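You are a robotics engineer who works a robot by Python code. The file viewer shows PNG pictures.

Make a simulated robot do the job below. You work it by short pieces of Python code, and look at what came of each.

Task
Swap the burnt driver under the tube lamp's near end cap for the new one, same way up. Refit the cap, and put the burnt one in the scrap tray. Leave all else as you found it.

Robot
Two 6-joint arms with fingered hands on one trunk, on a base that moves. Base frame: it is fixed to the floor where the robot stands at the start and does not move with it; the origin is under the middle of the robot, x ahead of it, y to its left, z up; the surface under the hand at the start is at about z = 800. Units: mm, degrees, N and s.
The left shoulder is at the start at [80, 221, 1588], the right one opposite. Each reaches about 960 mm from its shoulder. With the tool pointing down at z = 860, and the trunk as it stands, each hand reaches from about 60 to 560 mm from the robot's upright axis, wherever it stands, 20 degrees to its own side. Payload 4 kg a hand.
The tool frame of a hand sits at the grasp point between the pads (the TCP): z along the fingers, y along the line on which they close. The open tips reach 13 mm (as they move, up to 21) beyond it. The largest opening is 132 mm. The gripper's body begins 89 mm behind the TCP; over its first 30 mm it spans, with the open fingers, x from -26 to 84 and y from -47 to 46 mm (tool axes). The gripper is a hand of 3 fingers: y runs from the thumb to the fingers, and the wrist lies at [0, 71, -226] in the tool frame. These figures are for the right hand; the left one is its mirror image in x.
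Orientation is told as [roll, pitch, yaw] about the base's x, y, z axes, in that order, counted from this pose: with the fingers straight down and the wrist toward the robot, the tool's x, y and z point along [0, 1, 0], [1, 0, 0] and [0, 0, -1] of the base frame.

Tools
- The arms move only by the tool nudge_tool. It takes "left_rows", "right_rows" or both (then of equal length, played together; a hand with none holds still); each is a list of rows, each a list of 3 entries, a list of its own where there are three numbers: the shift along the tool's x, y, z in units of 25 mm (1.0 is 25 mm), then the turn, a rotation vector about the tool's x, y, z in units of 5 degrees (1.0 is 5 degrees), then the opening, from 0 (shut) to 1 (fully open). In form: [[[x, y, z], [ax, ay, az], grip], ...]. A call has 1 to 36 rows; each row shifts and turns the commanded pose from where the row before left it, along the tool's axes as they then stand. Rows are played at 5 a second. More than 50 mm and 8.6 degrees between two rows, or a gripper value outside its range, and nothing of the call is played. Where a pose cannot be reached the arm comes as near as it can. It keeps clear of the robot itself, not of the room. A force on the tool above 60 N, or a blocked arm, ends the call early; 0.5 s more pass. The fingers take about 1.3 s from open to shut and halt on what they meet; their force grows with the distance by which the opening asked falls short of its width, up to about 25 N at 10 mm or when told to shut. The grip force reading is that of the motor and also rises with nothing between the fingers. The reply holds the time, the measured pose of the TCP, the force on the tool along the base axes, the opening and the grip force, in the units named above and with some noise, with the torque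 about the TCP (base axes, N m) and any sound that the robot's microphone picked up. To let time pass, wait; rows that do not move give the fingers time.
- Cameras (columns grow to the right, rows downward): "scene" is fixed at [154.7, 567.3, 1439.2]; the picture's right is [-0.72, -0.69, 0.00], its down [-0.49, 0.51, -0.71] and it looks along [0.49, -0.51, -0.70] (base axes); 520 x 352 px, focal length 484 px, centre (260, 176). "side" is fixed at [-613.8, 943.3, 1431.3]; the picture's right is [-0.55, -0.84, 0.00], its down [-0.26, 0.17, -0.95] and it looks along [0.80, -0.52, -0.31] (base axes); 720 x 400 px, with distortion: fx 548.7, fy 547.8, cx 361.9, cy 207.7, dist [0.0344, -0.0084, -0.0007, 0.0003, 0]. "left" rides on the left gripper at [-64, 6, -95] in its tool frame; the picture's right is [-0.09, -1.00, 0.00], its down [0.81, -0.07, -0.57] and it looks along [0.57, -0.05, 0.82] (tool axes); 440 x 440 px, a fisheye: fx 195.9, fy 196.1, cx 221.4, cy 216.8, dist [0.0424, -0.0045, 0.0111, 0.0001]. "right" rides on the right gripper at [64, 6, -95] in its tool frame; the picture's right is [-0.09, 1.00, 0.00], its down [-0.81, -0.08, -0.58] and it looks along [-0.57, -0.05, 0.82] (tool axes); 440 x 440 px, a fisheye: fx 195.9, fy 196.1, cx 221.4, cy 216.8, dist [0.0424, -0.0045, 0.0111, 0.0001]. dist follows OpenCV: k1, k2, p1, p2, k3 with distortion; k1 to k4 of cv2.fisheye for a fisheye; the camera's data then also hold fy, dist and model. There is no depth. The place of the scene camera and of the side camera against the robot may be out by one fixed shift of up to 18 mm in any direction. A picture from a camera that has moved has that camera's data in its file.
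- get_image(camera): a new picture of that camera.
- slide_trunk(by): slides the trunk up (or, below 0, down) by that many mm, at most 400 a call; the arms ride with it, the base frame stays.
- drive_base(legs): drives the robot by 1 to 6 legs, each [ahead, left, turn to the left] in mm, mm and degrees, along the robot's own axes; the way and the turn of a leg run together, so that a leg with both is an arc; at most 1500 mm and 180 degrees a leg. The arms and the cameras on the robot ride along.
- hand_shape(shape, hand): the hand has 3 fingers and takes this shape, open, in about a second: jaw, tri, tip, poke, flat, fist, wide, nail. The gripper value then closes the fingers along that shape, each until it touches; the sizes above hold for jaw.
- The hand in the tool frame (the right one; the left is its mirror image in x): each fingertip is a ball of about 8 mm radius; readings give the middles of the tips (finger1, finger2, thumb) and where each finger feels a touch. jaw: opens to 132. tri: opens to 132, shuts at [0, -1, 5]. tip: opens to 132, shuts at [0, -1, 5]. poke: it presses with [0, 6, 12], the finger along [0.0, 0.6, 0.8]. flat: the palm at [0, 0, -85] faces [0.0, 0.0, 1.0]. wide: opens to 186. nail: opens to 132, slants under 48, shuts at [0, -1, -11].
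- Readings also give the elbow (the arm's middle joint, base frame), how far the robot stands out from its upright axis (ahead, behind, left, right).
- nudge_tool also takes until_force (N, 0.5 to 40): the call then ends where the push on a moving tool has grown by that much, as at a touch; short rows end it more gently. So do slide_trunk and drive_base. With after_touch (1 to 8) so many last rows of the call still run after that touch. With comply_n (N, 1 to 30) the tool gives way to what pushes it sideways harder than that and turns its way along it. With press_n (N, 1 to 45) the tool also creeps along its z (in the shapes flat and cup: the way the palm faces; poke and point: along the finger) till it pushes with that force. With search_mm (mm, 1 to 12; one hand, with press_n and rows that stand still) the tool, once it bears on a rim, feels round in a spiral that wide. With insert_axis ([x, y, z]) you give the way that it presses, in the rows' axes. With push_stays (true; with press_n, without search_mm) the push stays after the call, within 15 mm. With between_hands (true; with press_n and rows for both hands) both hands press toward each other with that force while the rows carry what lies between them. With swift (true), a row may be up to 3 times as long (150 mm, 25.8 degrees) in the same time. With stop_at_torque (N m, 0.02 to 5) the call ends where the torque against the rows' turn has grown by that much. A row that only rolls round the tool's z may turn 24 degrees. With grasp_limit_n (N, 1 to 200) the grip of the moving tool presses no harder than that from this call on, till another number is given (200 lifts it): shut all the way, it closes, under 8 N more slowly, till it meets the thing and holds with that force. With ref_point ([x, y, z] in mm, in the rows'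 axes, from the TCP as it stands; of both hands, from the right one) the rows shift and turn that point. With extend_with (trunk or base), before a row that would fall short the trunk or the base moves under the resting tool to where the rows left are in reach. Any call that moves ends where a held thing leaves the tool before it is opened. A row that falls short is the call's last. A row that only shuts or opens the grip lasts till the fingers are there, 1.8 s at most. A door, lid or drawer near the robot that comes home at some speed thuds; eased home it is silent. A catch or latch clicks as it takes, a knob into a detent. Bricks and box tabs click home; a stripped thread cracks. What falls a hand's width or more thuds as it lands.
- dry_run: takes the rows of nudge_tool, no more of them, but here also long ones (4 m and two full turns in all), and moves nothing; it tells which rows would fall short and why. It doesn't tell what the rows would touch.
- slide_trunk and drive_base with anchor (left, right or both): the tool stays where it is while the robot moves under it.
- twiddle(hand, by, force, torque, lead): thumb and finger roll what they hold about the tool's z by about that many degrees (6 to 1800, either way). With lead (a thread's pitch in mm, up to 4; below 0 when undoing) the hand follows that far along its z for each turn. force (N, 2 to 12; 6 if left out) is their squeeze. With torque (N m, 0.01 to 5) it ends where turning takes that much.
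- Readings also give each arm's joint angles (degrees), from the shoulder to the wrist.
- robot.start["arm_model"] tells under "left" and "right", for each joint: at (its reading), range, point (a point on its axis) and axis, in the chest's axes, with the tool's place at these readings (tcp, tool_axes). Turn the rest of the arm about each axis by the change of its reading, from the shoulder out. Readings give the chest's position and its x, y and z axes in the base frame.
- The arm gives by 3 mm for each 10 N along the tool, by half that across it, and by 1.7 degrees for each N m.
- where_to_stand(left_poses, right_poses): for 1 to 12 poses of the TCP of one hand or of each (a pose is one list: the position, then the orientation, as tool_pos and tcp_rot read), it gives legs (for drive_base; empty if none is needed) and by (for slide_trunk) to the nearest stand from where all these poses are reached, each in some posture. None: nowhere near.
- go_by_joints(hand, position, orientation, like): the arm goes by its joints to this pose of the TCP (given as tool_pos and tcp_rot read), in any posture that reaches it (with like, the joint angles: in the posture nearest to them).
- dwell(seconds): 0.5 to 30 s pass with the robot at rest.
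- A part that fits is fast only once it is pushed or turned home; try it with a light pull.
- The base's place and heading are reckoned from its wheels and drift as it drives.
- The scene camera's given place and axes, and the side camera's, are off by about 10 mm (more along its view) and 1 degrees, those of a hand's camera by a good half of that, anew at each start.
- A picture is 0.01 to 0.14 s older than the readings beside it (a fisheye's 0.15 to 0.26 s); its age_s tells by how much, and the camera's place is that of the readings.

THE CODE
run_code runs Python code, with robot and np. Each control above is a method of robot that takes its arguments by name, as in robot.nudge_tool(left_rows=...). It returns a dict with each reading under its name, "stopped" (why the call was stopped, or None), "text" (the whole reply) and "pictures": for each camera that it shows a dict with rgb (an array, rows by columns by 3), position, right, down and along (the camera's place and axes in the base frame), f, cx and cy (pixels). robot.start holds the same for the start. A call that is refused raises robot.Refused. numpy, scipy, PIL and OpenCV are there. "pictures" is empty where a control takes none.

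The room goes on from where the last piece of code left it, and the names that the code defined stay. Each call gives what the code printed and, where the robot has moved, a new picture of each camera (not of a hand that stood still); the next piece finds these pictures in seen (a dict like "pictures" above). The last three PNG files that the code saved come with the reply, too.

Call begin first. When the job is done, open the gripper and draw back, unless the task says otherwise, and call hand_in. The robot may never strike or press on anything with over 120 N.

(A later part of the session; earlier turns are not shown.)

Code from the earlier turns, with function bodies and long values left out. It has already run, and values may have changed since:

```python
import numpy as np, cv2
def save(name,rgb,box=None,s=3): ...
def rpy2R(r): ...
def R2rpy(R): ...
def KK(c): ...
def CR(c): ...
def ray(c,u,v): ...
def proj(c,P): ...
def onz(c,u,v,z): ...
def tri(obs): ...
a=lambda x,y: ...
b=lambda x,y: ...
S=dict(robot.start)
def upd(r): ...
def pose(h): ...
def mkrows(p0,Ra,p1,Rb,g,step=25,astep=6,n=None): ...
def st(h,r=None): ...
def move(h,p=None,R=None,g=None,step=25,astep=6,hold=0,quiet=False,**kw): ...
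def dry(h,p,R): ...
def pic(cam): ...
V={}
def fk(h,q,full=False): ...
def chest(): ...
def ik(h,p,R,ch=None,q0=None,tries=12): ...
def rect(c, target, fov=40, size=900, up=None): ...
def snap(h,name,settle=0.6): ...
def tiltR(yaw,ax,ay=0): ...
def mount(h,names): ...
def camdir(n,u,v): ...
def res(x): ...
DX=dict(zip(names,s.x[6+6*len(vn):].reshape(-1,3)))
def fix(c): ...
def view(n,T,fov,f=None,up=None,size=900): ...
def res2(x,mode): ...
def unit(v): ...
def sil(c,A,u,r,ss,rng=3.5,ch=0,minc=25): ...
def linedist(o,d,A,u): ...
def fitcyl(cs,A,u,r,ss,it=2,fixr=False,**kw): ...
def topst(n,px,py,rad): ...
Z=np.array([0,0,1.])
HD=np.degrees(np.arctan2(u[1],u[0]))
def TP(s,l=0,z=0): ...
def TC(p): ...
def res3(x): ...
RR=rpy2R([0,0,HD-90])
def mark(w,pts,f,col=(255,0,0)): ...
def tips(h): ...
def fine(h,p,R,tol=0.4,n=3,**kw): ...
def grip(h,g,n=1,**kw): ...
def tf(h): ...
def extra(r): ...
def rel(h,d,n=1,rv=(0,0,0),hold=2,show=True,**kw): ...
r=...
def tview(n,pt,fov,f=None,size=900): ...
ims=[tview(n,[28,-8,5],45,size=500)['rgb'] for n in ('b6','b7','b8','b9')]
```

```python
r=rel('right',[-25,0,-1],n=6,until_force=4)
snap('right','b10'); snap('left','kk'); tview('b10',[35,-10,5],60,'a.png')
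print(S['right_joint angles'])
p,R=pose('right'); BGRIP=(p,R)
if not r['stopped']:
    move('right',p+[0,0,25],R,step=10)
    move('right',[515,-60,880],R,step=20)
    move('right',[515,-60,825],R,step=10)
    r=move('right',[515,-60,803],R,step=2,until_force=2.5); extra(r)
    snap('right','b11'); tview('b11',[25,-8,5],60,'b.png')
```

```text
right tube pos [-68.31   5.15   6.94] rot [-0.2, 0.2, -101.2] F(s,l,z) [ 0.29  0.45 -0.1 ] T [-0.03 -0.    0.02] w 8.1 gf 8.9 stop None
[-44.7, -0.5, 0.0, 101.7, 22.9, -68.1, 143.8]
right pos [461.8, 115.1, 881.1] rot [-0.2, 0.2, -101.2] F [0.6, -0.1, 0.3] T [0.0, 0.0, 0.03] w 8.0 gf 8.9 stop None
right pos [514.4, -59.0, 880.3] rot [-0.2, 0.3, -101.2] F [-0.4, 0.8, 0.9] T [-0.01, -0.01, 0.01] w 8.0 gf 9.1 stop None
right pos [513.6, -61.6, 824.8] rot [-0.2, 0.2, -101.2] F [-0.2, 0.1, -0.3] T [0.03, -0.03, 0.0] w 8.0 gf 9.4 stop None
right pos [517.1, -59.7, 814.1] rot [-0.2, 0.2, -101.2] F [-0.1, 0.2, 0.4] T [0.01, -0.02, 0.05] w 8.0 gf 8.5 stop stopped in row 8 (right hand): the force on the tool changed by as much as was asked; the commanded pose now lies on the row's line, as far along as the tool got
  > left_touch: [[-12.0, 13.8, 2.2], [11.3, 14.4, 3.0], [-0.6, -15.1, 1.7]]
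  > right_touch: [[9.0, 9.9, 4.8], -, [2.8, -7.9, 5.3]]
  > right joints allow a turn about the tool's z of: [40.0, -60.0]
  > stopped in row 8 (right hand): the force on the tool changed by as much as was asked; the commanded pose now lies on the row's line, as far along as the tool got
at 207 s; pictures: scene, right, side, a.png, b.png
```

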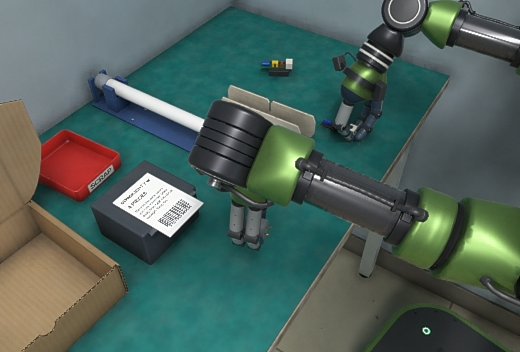

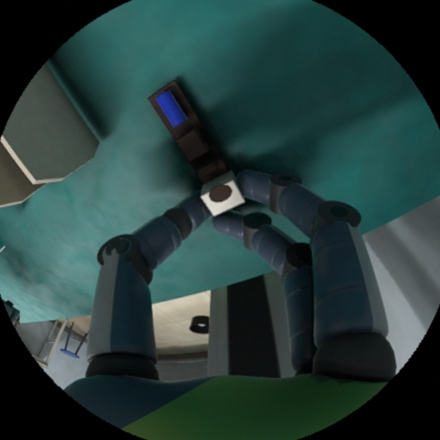

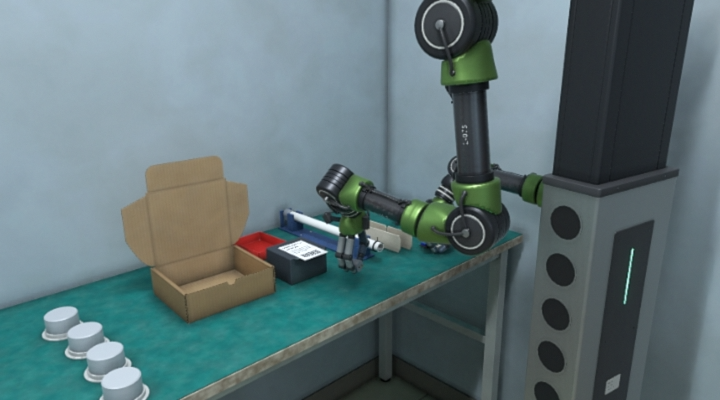

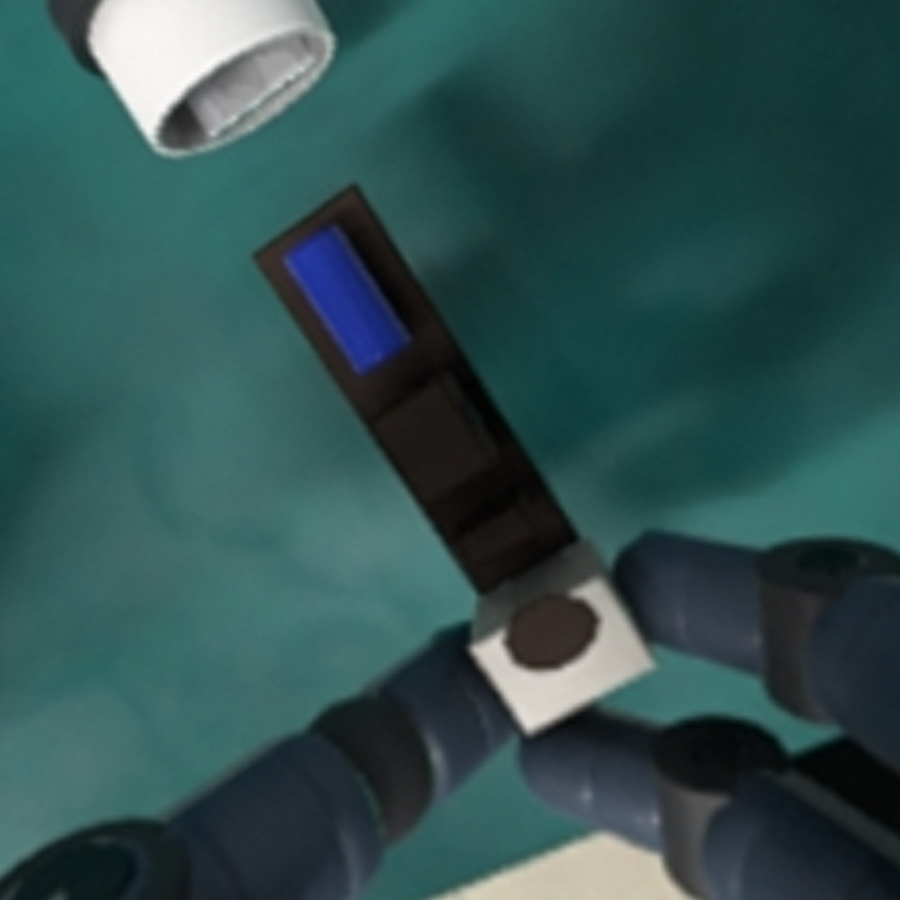

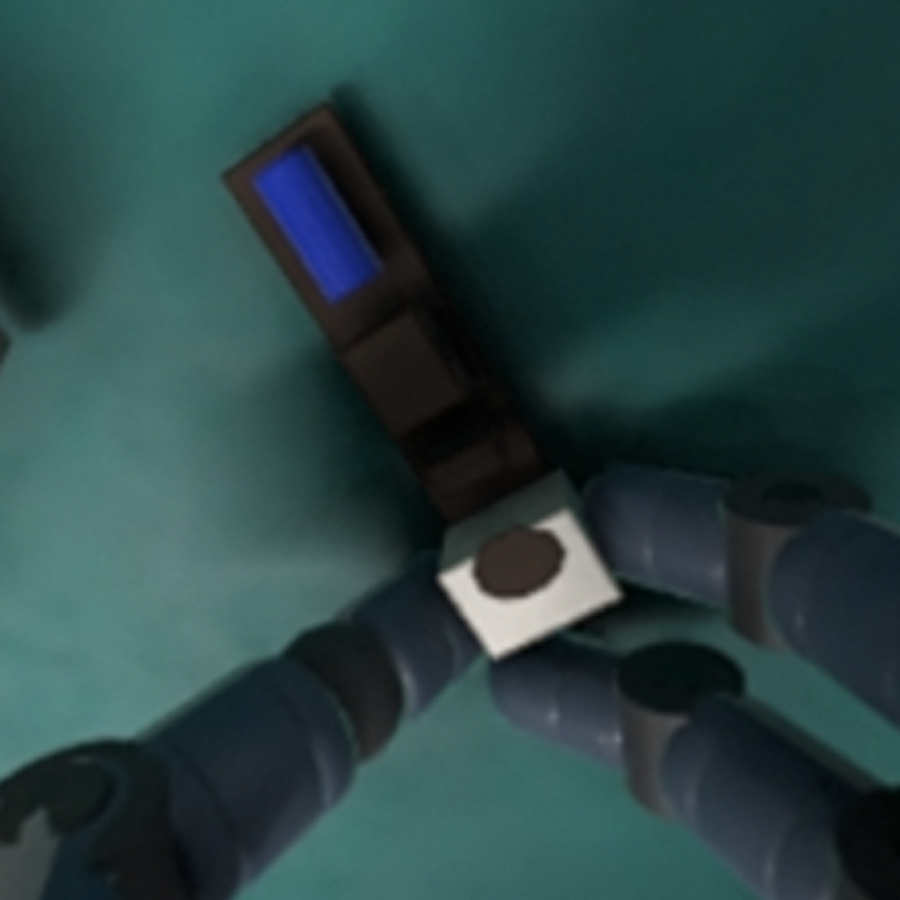

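```python
rel('right',[0,0,0.7],n=1)
for g in (0.12,0.2,0.3): r=grip('right',g,2); extra(r) if g==0.3 else 0
p,R=pose('right'); move('right',p+[0,0,50],R,step=10)
snap('right','b12'); view('b12',[550,-55,805],50,'a.png')
Rm=tiltR(HD-90,0,45); pm=TP(-50,0,-5)
print(ik('right',pm,Rm,tries=1)); 
Rm2=tiltR(HD-90,0,35); print(ik('right',TP(-40,0,10),Rm2,tries=1))
dry('right',TP(-40,0,30),Rm2)
```

```text
right tube pos [ -46.29 -177.86  -34.26] rot [-0.2, 0.2, -101.2] F(s,l,z) [ 0.05  0.8  -1.  ] T [ 0.01 -0.   -0.01] w 8.1 gf 8.6 stop None
  > left_mean force: [-0.23, -0.06, 0.2]
  > left_touch: [[-11.0, 14.0, 2.2], [11.9, 13.6, 2.7], [0.5, -14.5, 2.4]]
  > right_mean force: [-0.04, 0.21, -0.12]
  > right joints allow a turn about the tool's z of: [40.0, -60.0]
right pos [516.3, -59.5, 863.6] rot [-0.2, 0.2, -101.2] F [0.6, 0.1, 0.4] T [0.04, 0.0, 0.01] w 39.7 gf 0.0 stop None
[array([-55.82, -14.09, 101.82,   7.72, -30.92, 113.65])]
[array([-50.63, -10.14, 105.06,  16.94, -46.2 , 110.76])]
every row is in reach
right fingertips at the last pose, as now bent (base frame): [[508.0, 92.0, 882.0], [489.0, 88.0, 868.0], [488.0, 146.0, 875.0]]
at 213 s; pictures: scene, right, side, a.png
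```

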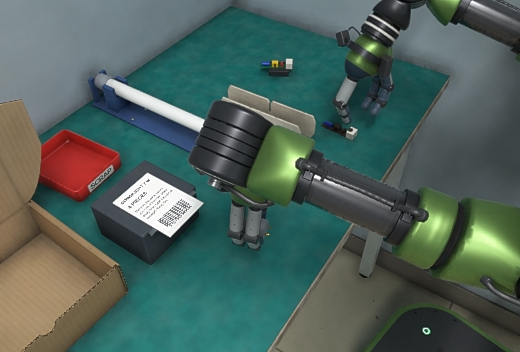

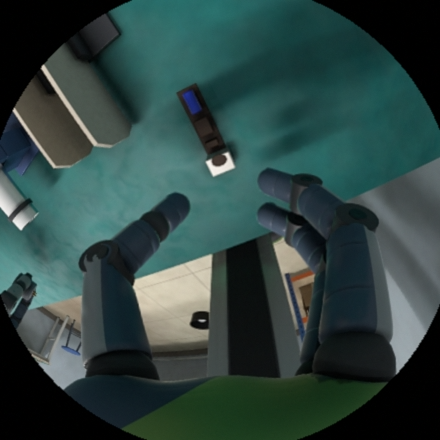

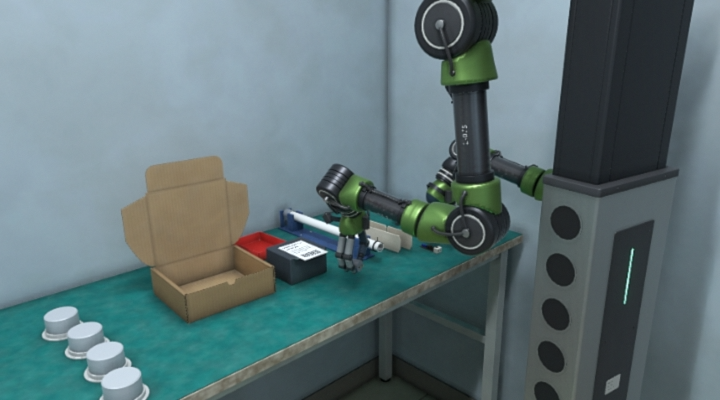

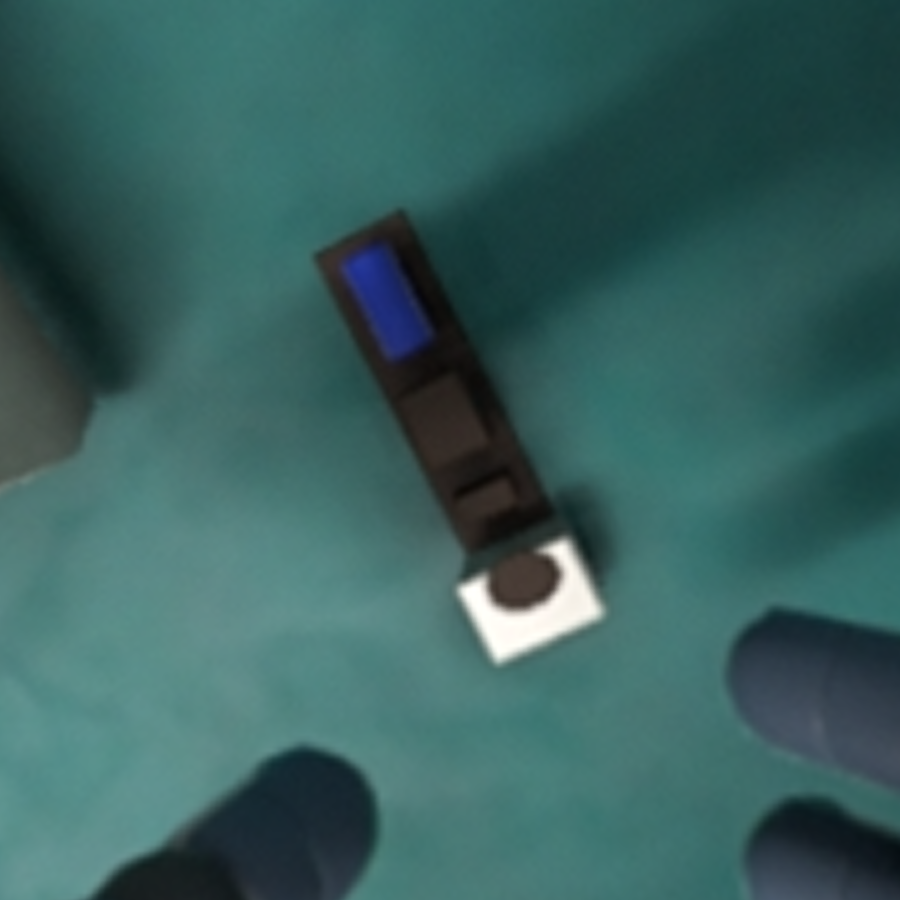

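```python
move('right',TP(-50,-40,50),RR)
move('right',TP(-45,0,25),Rm2)
dry('right',TP(-50,0,-10),Rm)
move('right',TP(-50,0,-10),Rm,step=10)
snap('right','m1'); w=view('m1',TP(19.3),22,up=Z)
ang=np.radians(np.arange(0,360,30))
save('b.png',w['rgb'],None,1)
mark(w,[TP(19.3,13.2*np.cos(a_),13.2*np.sin(a_)) for a_ in ang]+[TP(19.3,8,-7.5),TP(19.3,-8,-7.5)],'a.png')
```

```text
right pos [487.3, 75.4, 899.5] rot [0.2, -0.4, -79.7] F [-0.3, 0.1, -0.4] T [0.0, -0.02, -0.01] w 39.7 gf 0.0 stop None
right pos [484.6, 115.0, 873.4] rot [34.7, 0.0, -79.2] F [0.1, -0.2, 0.1] T [-0.02, -0.04, 0.01] w 39.7 gf 0.1 stop None
every row is in reach
right fingertips at the last pose, as now bent (base frame): [[499.0, 90.0, 843.0], [482.0, 87.0, 826.0], [479.0, 144.0, 835.0]]
right pos [483.2, 115.3, 839.3] rot [45.1, 0.0, -79.3] F [-0.2, 0.8, 1.3] T [0.04, -0.03, -0.01] w 39.7 gf 0.0 stop None
at 218 s; pictures: scene, right, side, b.png, a.png
```

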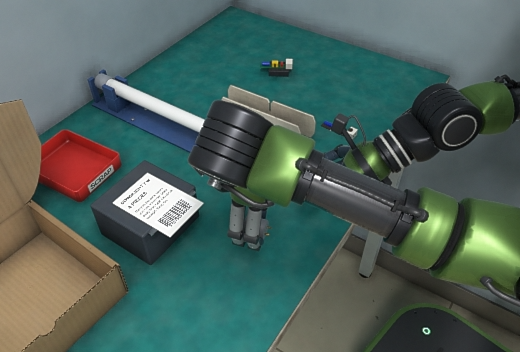

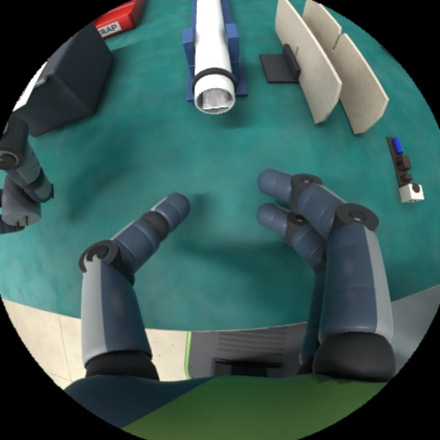

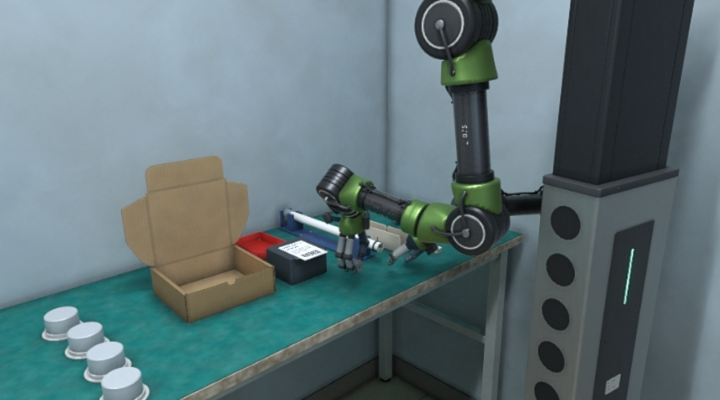

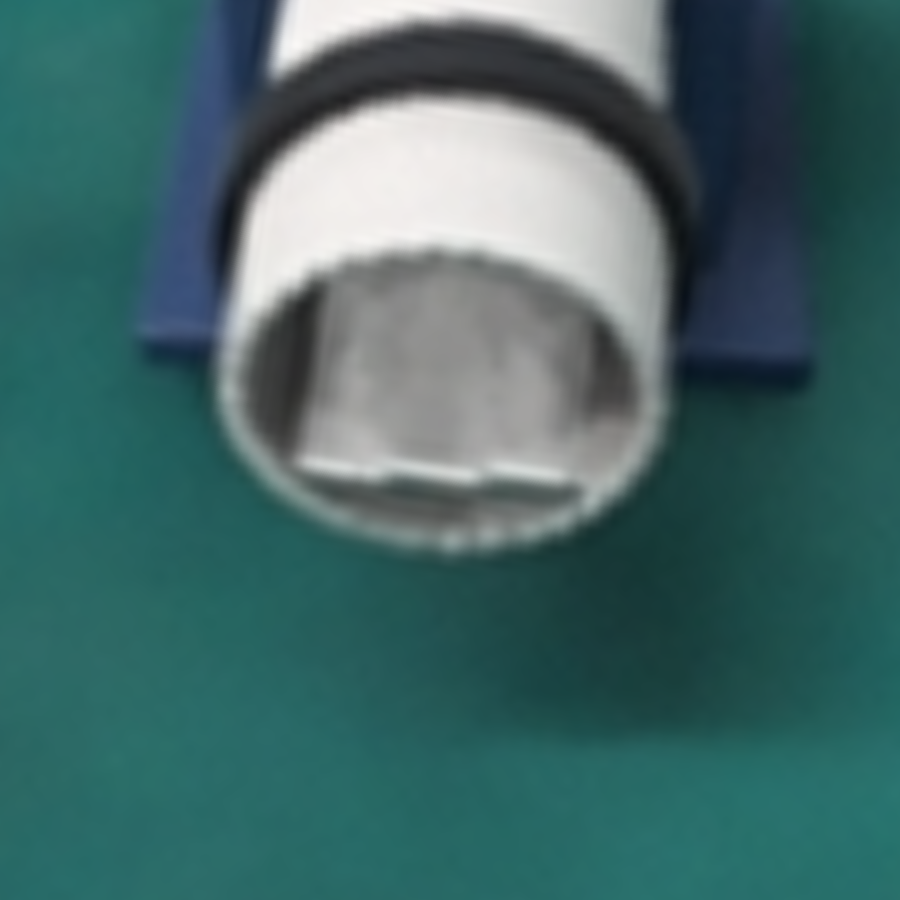

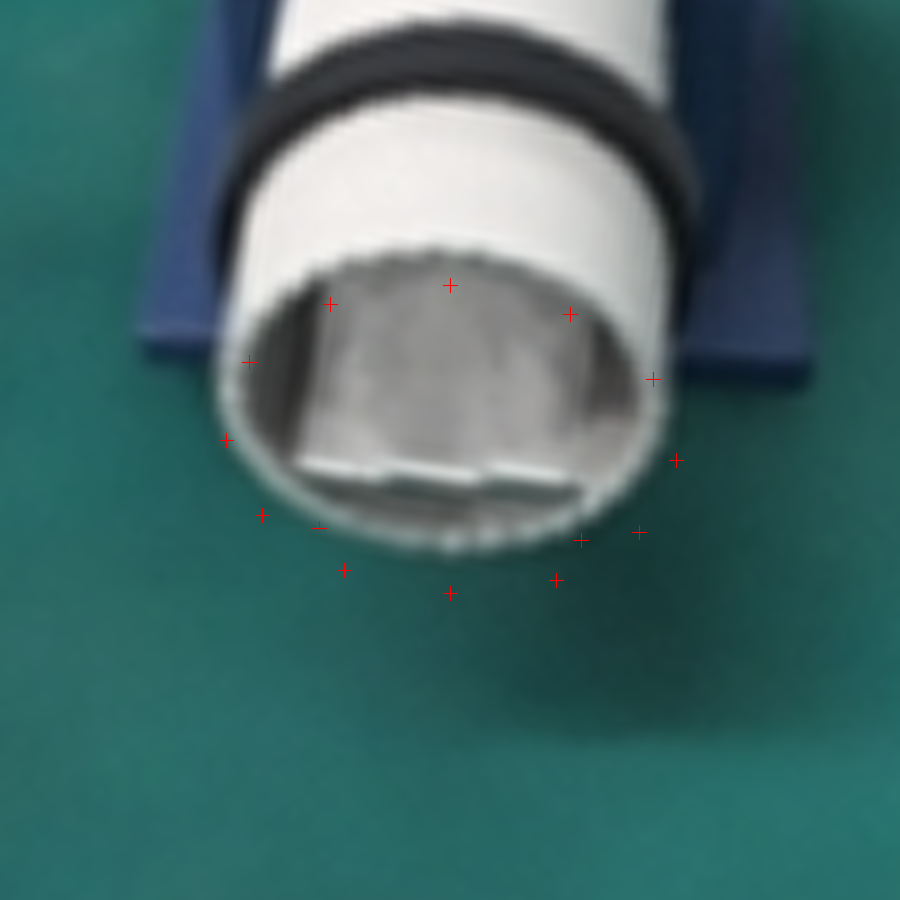

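```python
move('right',TP(-50,-20,50),Rm2,step=15)
move('right',[540,0,910],RR)
wc=np.mean([DX[k] for k in ('wFL','wFR','wNL','wNR')],0); dh=40.6; du=np.array([np.cos(np.radians(dh)),np.sin(np.radians(dh)),0]); dl=np.cross(Z,du)
def DC(p): d=np.array(p)-wc; return np.array([d@du,d@dl,p[2]])
RN=rpy2R([0,0,dh-90-20.5]); mid=np.array([6,-0.2,4.5])
pN=wc-du*1.2; pN[2]=823; pN=pN-RN@mid
print(pN,ik('right',pN,RN,tries=1),ik('right',pN+Z*60,RN,tries=1))
move('right',[650,-110,910],RN)
move('right',pN+Z*30,RN,step=15,hold=2); snap('right','n1')
print([DC(t) for t in tips('right')])
w=view('n1',wc+du*15,55); mark(w,tips('right')+[DX[k] for k in ('wFL','wFR','wNL','wNR','pFL','pFR')],'a.png')
```

```text
right pos [482.3, 93.7, 897.5] rot [35.0, -0.2, -79.3] F [-0.2, 0.7, 0.0] T [0.03, -0.02, 0.03] w 39.7 gf 0.1 stop None
right pos [539.1, 0.9, 911.0] rot [0.1, 0.0, -79.5] F [0.9, -0.8, 0.9] T [0.0, -0.04, -0.02] w 39.7 gf 0.1 stop None
[ 752.16 -145.45  827.5 ] [array([ -0.82,  41.38,  34.71,  37.36, -91.32,  66.5 ])] [array([  -0.82,   37.33,   52.29,   38.34, -102.02,   74.85])]
right pos [649.4, -111.5, 907.9] rot [-0.1, 0.5, -70.0] F [-0.8, 0.6, -0.1] T [-0.03, 0.0, -0.02] w 39.7 gf 0.0 stop None
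right pos [753.3, -145.6, 857.8] rot [-0.3, -0.1, -69.9] F [-0.8, -0.7, 0.1] T [0.03, -0.02, 0.01] w 39.7 gf 0.2 stop None
[array([ -4.86, -29.22, 853.26]), array([-27.21, -21.61, 853.44]), array([  4.28,  27.48, 854.  ])]
at 226 s; pictures: scene, right, side, a.png
```

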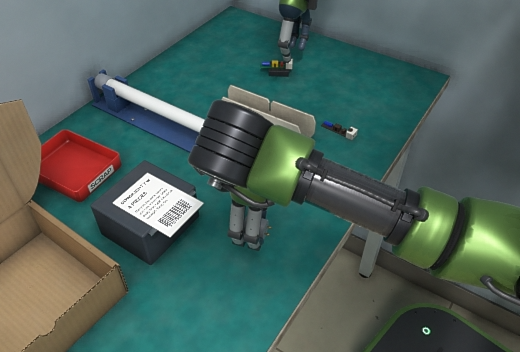

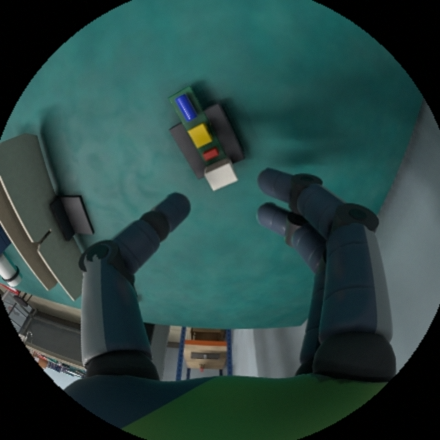

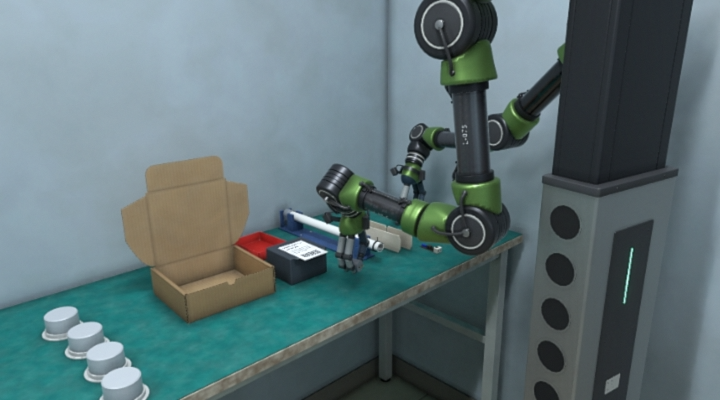

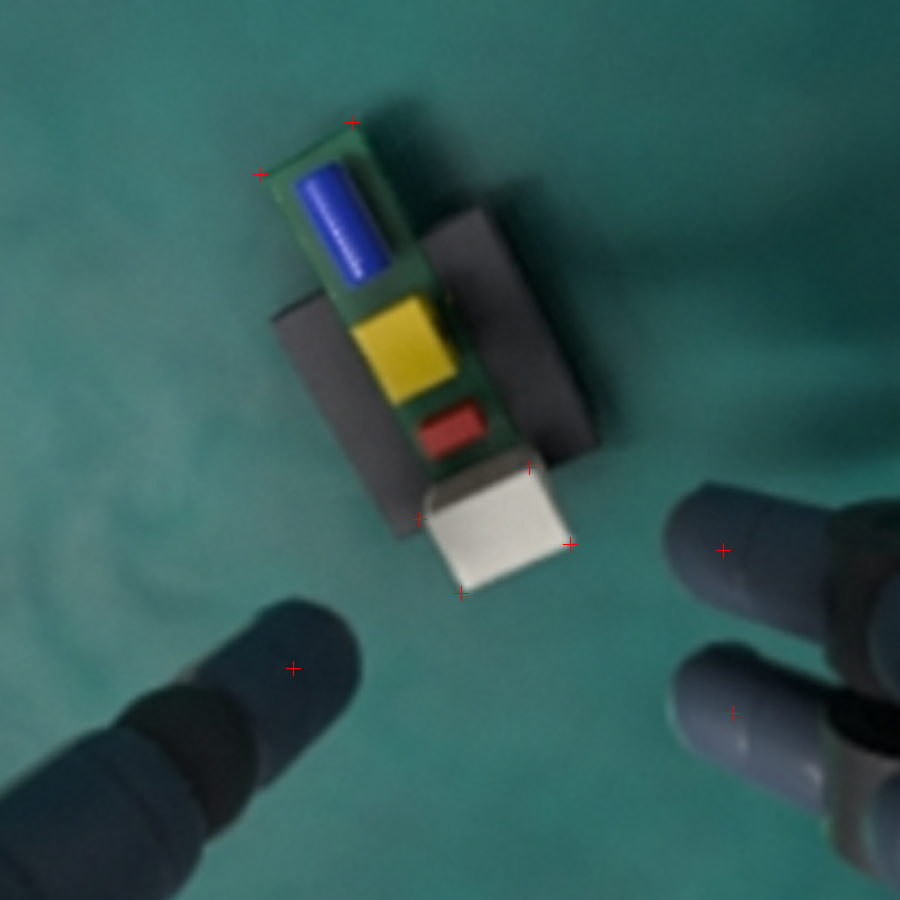

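```python
mid=np.array([6,0.8,4.5]); pN=wc-du*1.5+dl*(-0.5); pN[2]=823.2; pN=pN-RN@mid
move('right',pN,RN,step=5,until_force=2.5,hold=2)
snap('right','n2'); print(pN,[DC(t) for t in tips('right')])
w=view('n2',wc+du*15,55); mark(w,tips('right')+[DX[k] for k in ('wFL','wFR','wNL','wNR','pFL','pFR')],'a.png')
```

```text
right pos [751.9, -144.7, 828.6] rot [0.1, 0.0, -70.0] F [-0.7, -0.4, 0.3] T [0.01, -0.01, -0.01] w 39.7 gf 0.0 stop None
[ 751.91 -145.09  827.7 ] [array([ -5.43, -27.55, 824.09]), array([-27.77, -19.9 , 824.11]), array([  3.8 ,  29.13, 825.05])]
at 229 s; pictures: scene, right, side, a.png
```

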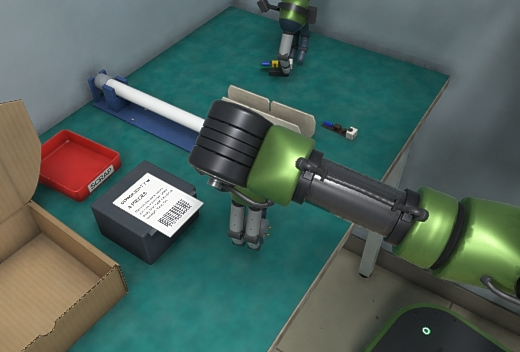

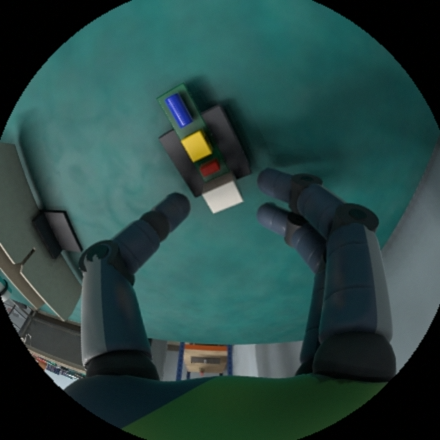

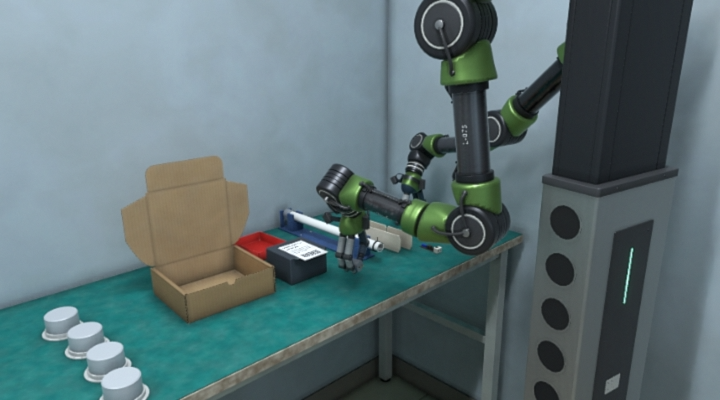

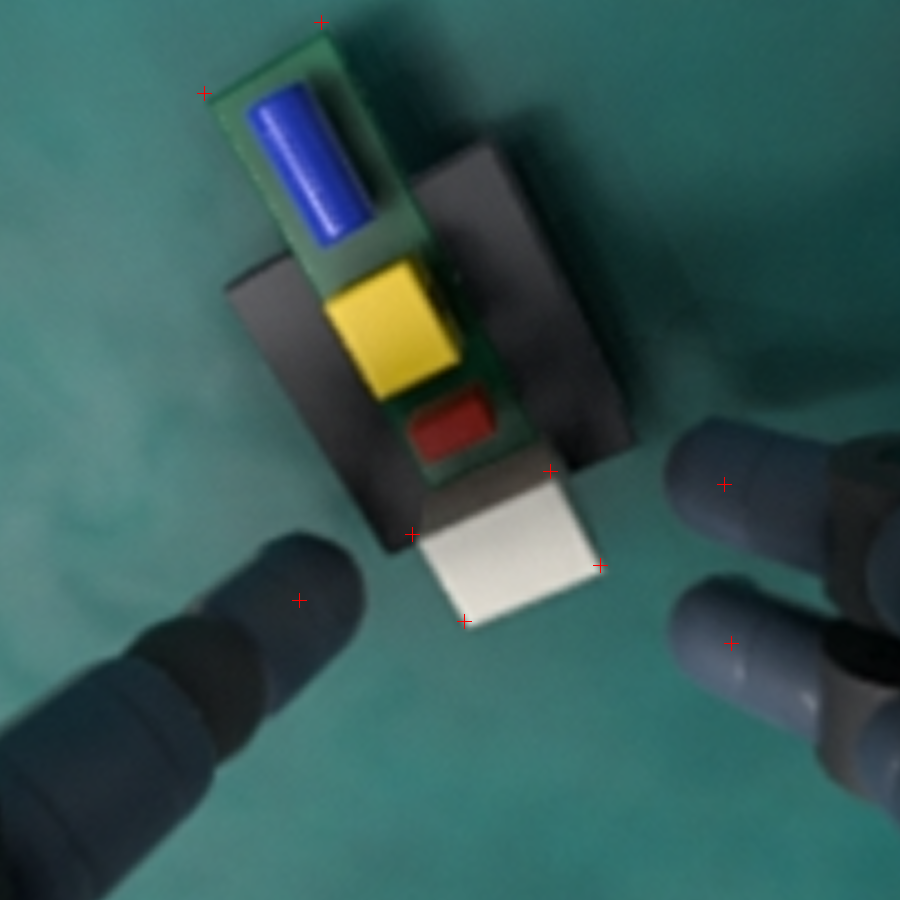

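```python
p,R=pose('right'); move('right',p-du*1.0-Z*1.6,R,hold=2)
r=grip('right',0.0,8,grasp_limit_n=5); st('right'); extra(r); print([DC(t) for t in tips('right')])
r=grip('right',0.0,4,grasp_limit_n=9); st('right'); extra(r)
snap('right','n3'); tview('n3',[35,-10,5],60,'a.png')
```

```text
right pos [752.5, -145.4, 826.0] rot [0.1, 0.1, -70.0] F [0.6, 0.1, 1.2] T [0.01, 0.0, 0.01] w 39.7 gf 0.1 stop None
right pos [752.5, -145.3, 825.9] rot [0.1, 0.1, -70.0] F [-0.7, 0.0, -0.2] T [-0.02, 0.02, 0.01] w 18.1 gf 3.1 stop None
  > left_mean force: [0.13, 0.05, -0.13]
  > left_touch: [[-12.2, 13.7, 3.4], [11.6, 14.2, 3.2], [0.6, -15.0, 2.0]]
  > right_mean force: [-0.17, 0.32, 0.31]
  > right_touch: [[13.9, 20.4, 13.8], -, [5.0, -19.2, 14.1]]
  > right joints allow a turn about the tool's z of: [90.0, -20.0]
[array([ -2.41, -22.49, 820.68]), array([-20.24,   0.56, 822.27]), array([ -0.31,  18.92, 822.33])]
right pos [752.6, -145.2, 826.2] rot [0.2, 0.0, -70.0] F [-1.1, -0.1, 1.1] T [0.0, -0.01, 0.03] w 16.5 gf 7.9 stop None
  > left_mean force: [0.11, -0.21, -0.29]
  > left_touch: [[-11.7, 14.3, 3.1], [11.7, 14.6, 3.3], [-0.4, -15.5, 2.6]]
  > right_mean force: [-0.17, 0.26, 0.11]
  > right_touch: [[14.8, 21.2, 14.2], -, [4.9, -17.8, 13.4]]
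  > right joints allow a turn about the tool's z of: [90.0, -20.0]
at 234 s; pictures: scene, right, side, a.png
```

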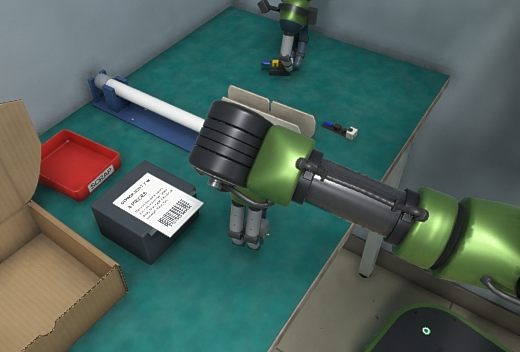

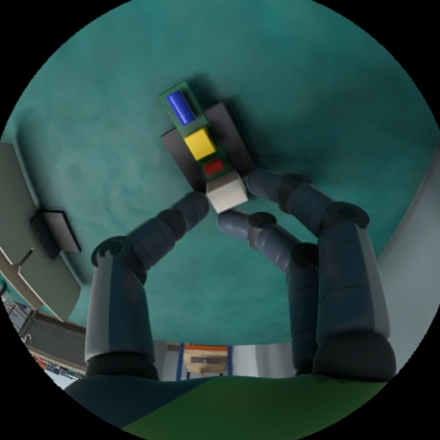

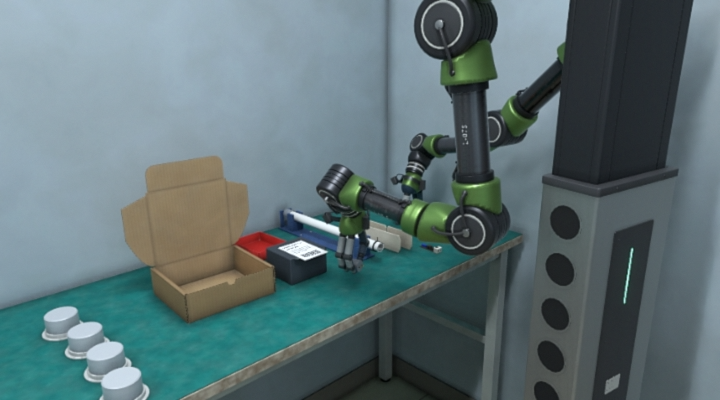

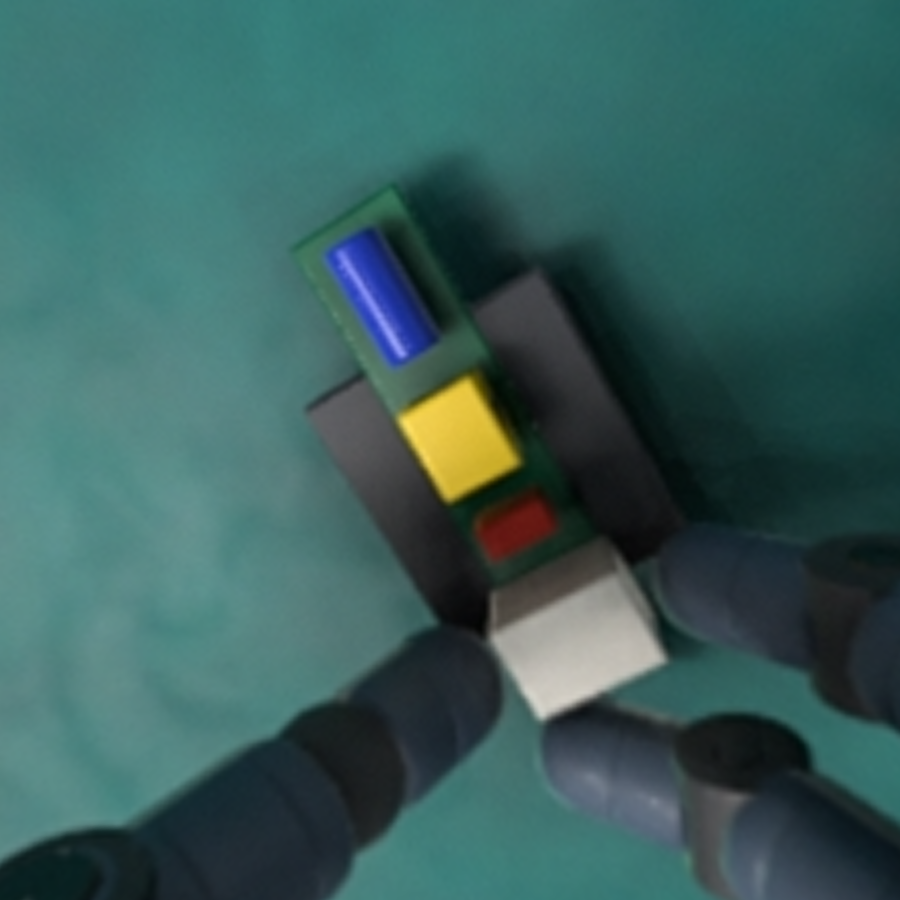

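```python
grip('right',0.3,3)
p,R=pose('right'); move('right',p-du*1.0+Z*2.7,R,hold=3)
snap('right','n4'); w=view('n4',wc+du*15,55); mark(w,tips('right')+[DX[k] for k in ('wFL','wFR','wNL','wNR','pFL','pFR','bFL','bFR','bNL','bNR')],'a.png')
print([DC(t) for t in tips('right')])
```

```text
right pos [750.4, -146.1, 828.9] rot [0.1, 0.1, -70.0] F [0.4, -0.4, -0.1] T [-0.02, 0.01, 0.0] w 39.0 gf 0.0 stop None
[array([ -6.73, -27.09, 823.8 ]), array([-29.19, -19.5 , 823.11]), array([  1.46,  29.66, 824.95])]
at 237 s; pictures: scene, right, side, a.png
```

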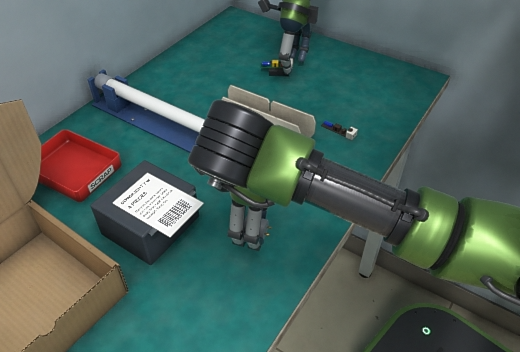

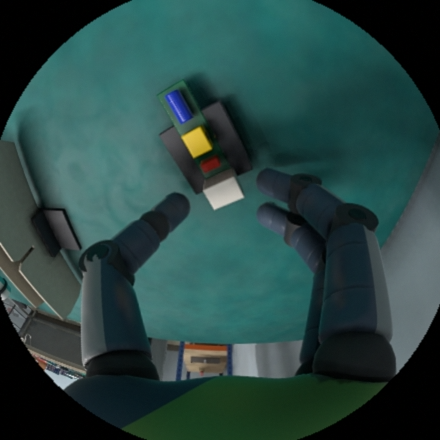

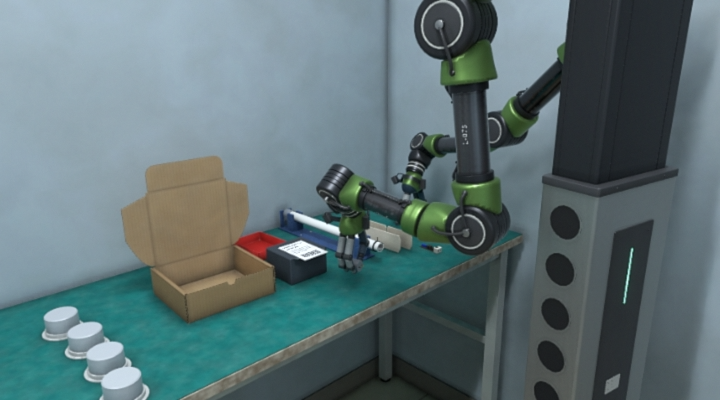

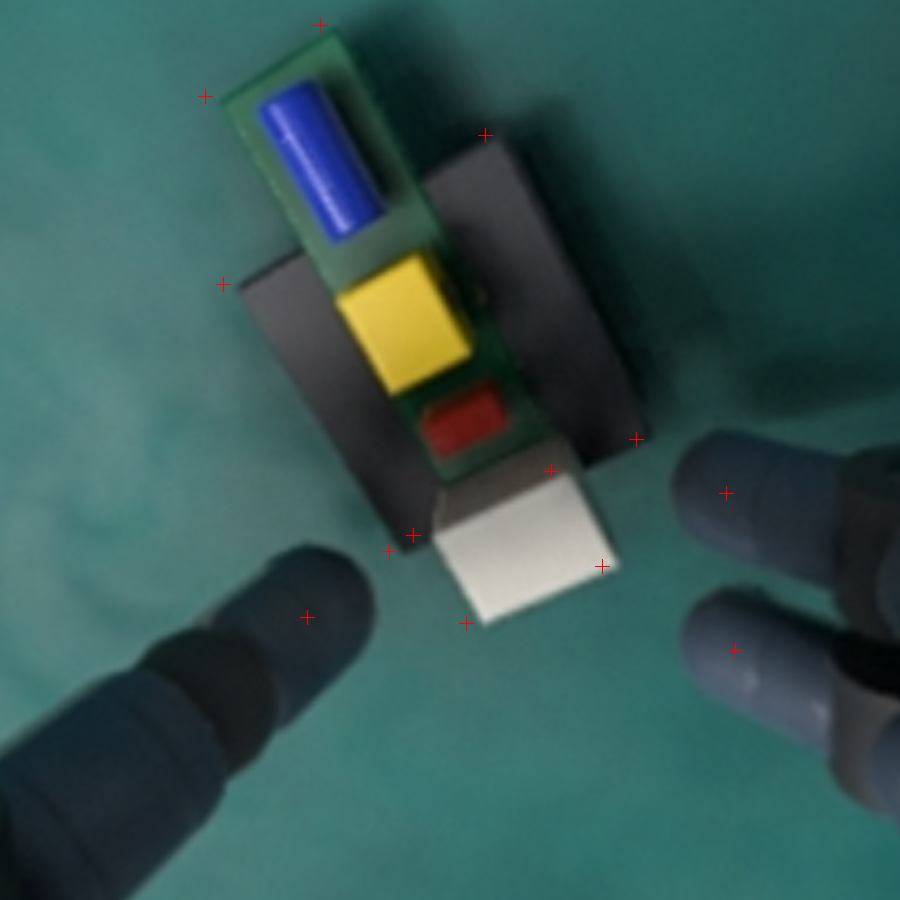

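```python
r=grip('right',0.0,9,grasp_limit_n=5); st('right'); extra(r); print([DC(t) for t in tips('right')])
snap('right','n5'); tview('n5',[35,-10,5],60,'a.png')
```

```text
right pos [750.7, -146.2, 829.1] rot [0.2, 0.0, -70.0] F [0.7, -0.3, 0.3] T [0.01, 0.02, -0.02] w 8.6 gf 5.0 stop None
  > left_mean force: [0.14, 0.13, -0.07]
  > left_touch: [[-12.4, 14.2, 2.7], [11.9, 14.2, 3.4], [-0.4, -14.9, 2.4]]
  > right_mean force: [-0.1, 0.17, 0.35]
  > right_touch: [[9.3, 10.5, 4.6], -, [3.0, -5.5, 4.1]]
  > right joints allow a turn about the tool's z of: [90.0, -20.0]
[array([ -3.07, -18.01, 823.74]), array([-20.96,   1.75, 825.46]), array([ -4.33,  13.87, 825.2 ])]
at 241 s; pictures: scene, right, side, a.png
```

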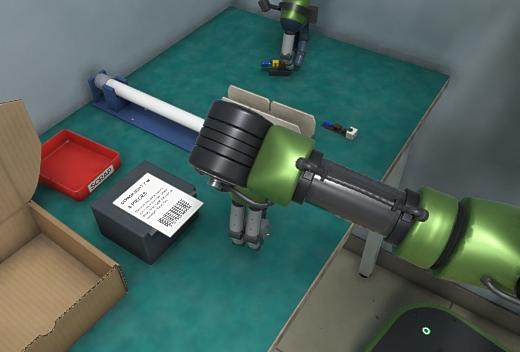

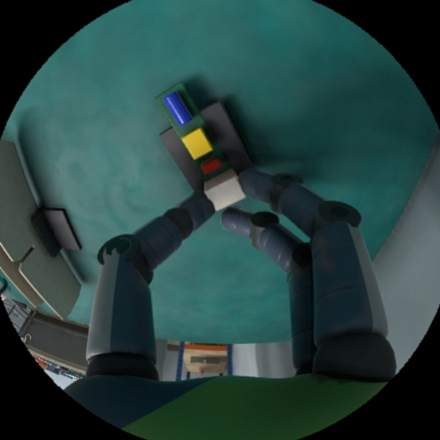

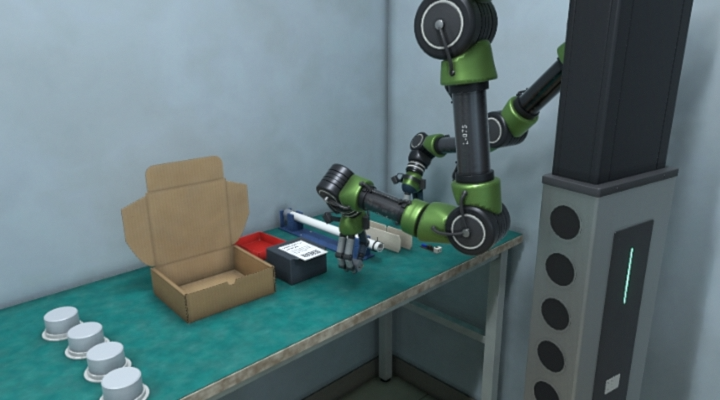

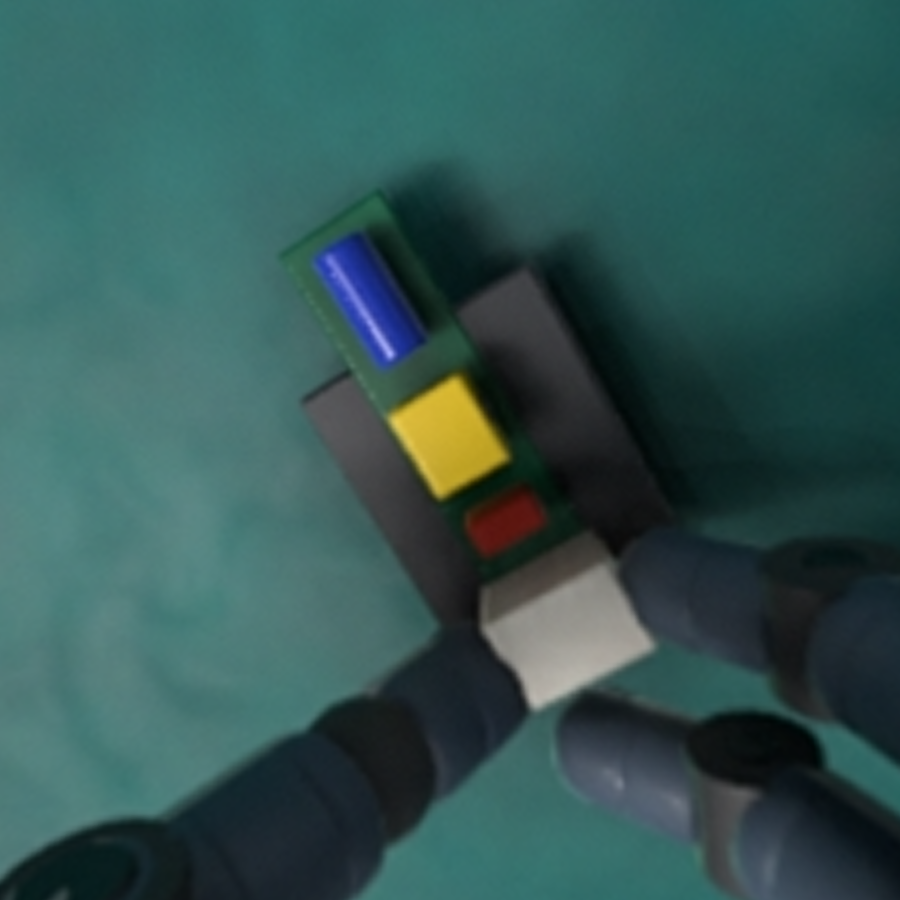

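```python
r=grip('right',0.0,4,grasp_limit_n=8); st('right'); extra(r)
snap('right','n6')
p,R=pose('right'); r=move('right',p+Z*6,R,step=2,hold=3); extra(r)
snap('right','n7'); snap('right','n8',4)
ims=[tview(n,[32,-8,5],50,size=500)['rgb'] for n in ('n5','n6','n7','n8')]
save('a.png',np.vstack([np.hstack(ims[:2]),np.hstack(ims[2:])]),None,1)
```

```text
right pos [750.7, -146.3, 828.9] rot [0.2, 0.1, -70.0] F [0.4, 0.5, -0.2] T [-0.03, -0.01, 0.01] w 8.7 gf 7.9 stop None
  > left_mean force: [-0.28, 0.07, -0.01]
  > left_touch: [[-11.3, 13.9, 2.0], [12.0, 14.1, 3.0], [0.2, -15.0, 2.2]]
  > right_mean force: [-0.18, 0.09, 0.0]
  > right_touch: [[9.0, 10.7, 6.0], -, [3.3, -7.7, 3.7]]
  > right joints allow a turn about the tool's z of: [90.0, -20.0]
right pos [750.8, -145.2, 835.0] rot [0.2, 0.1, -70.0] F [-0.1, -0.6, 0.2] T [0.02, 0.0, 0.01] w 8.7 gf 8.3 stop None
  > left_mean force: [0.15, 0.06, -0.03]
  > left_touch: [[-11.9, 14.2, 2.7], [11.7, 14.0, 3.3], [0.0, -14.7, 1.8]]
  > right_mean force: [0.04, -0.06, -0.35]
  > right_touch: [[9.6, 11.7, 4.9], -, [3.1, -7.0, 3.6]]
  > right joints allow a turn about the tool's z of: [90.0, -20.0]
at 248 s; pictures: scene, right, side, a.png
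```

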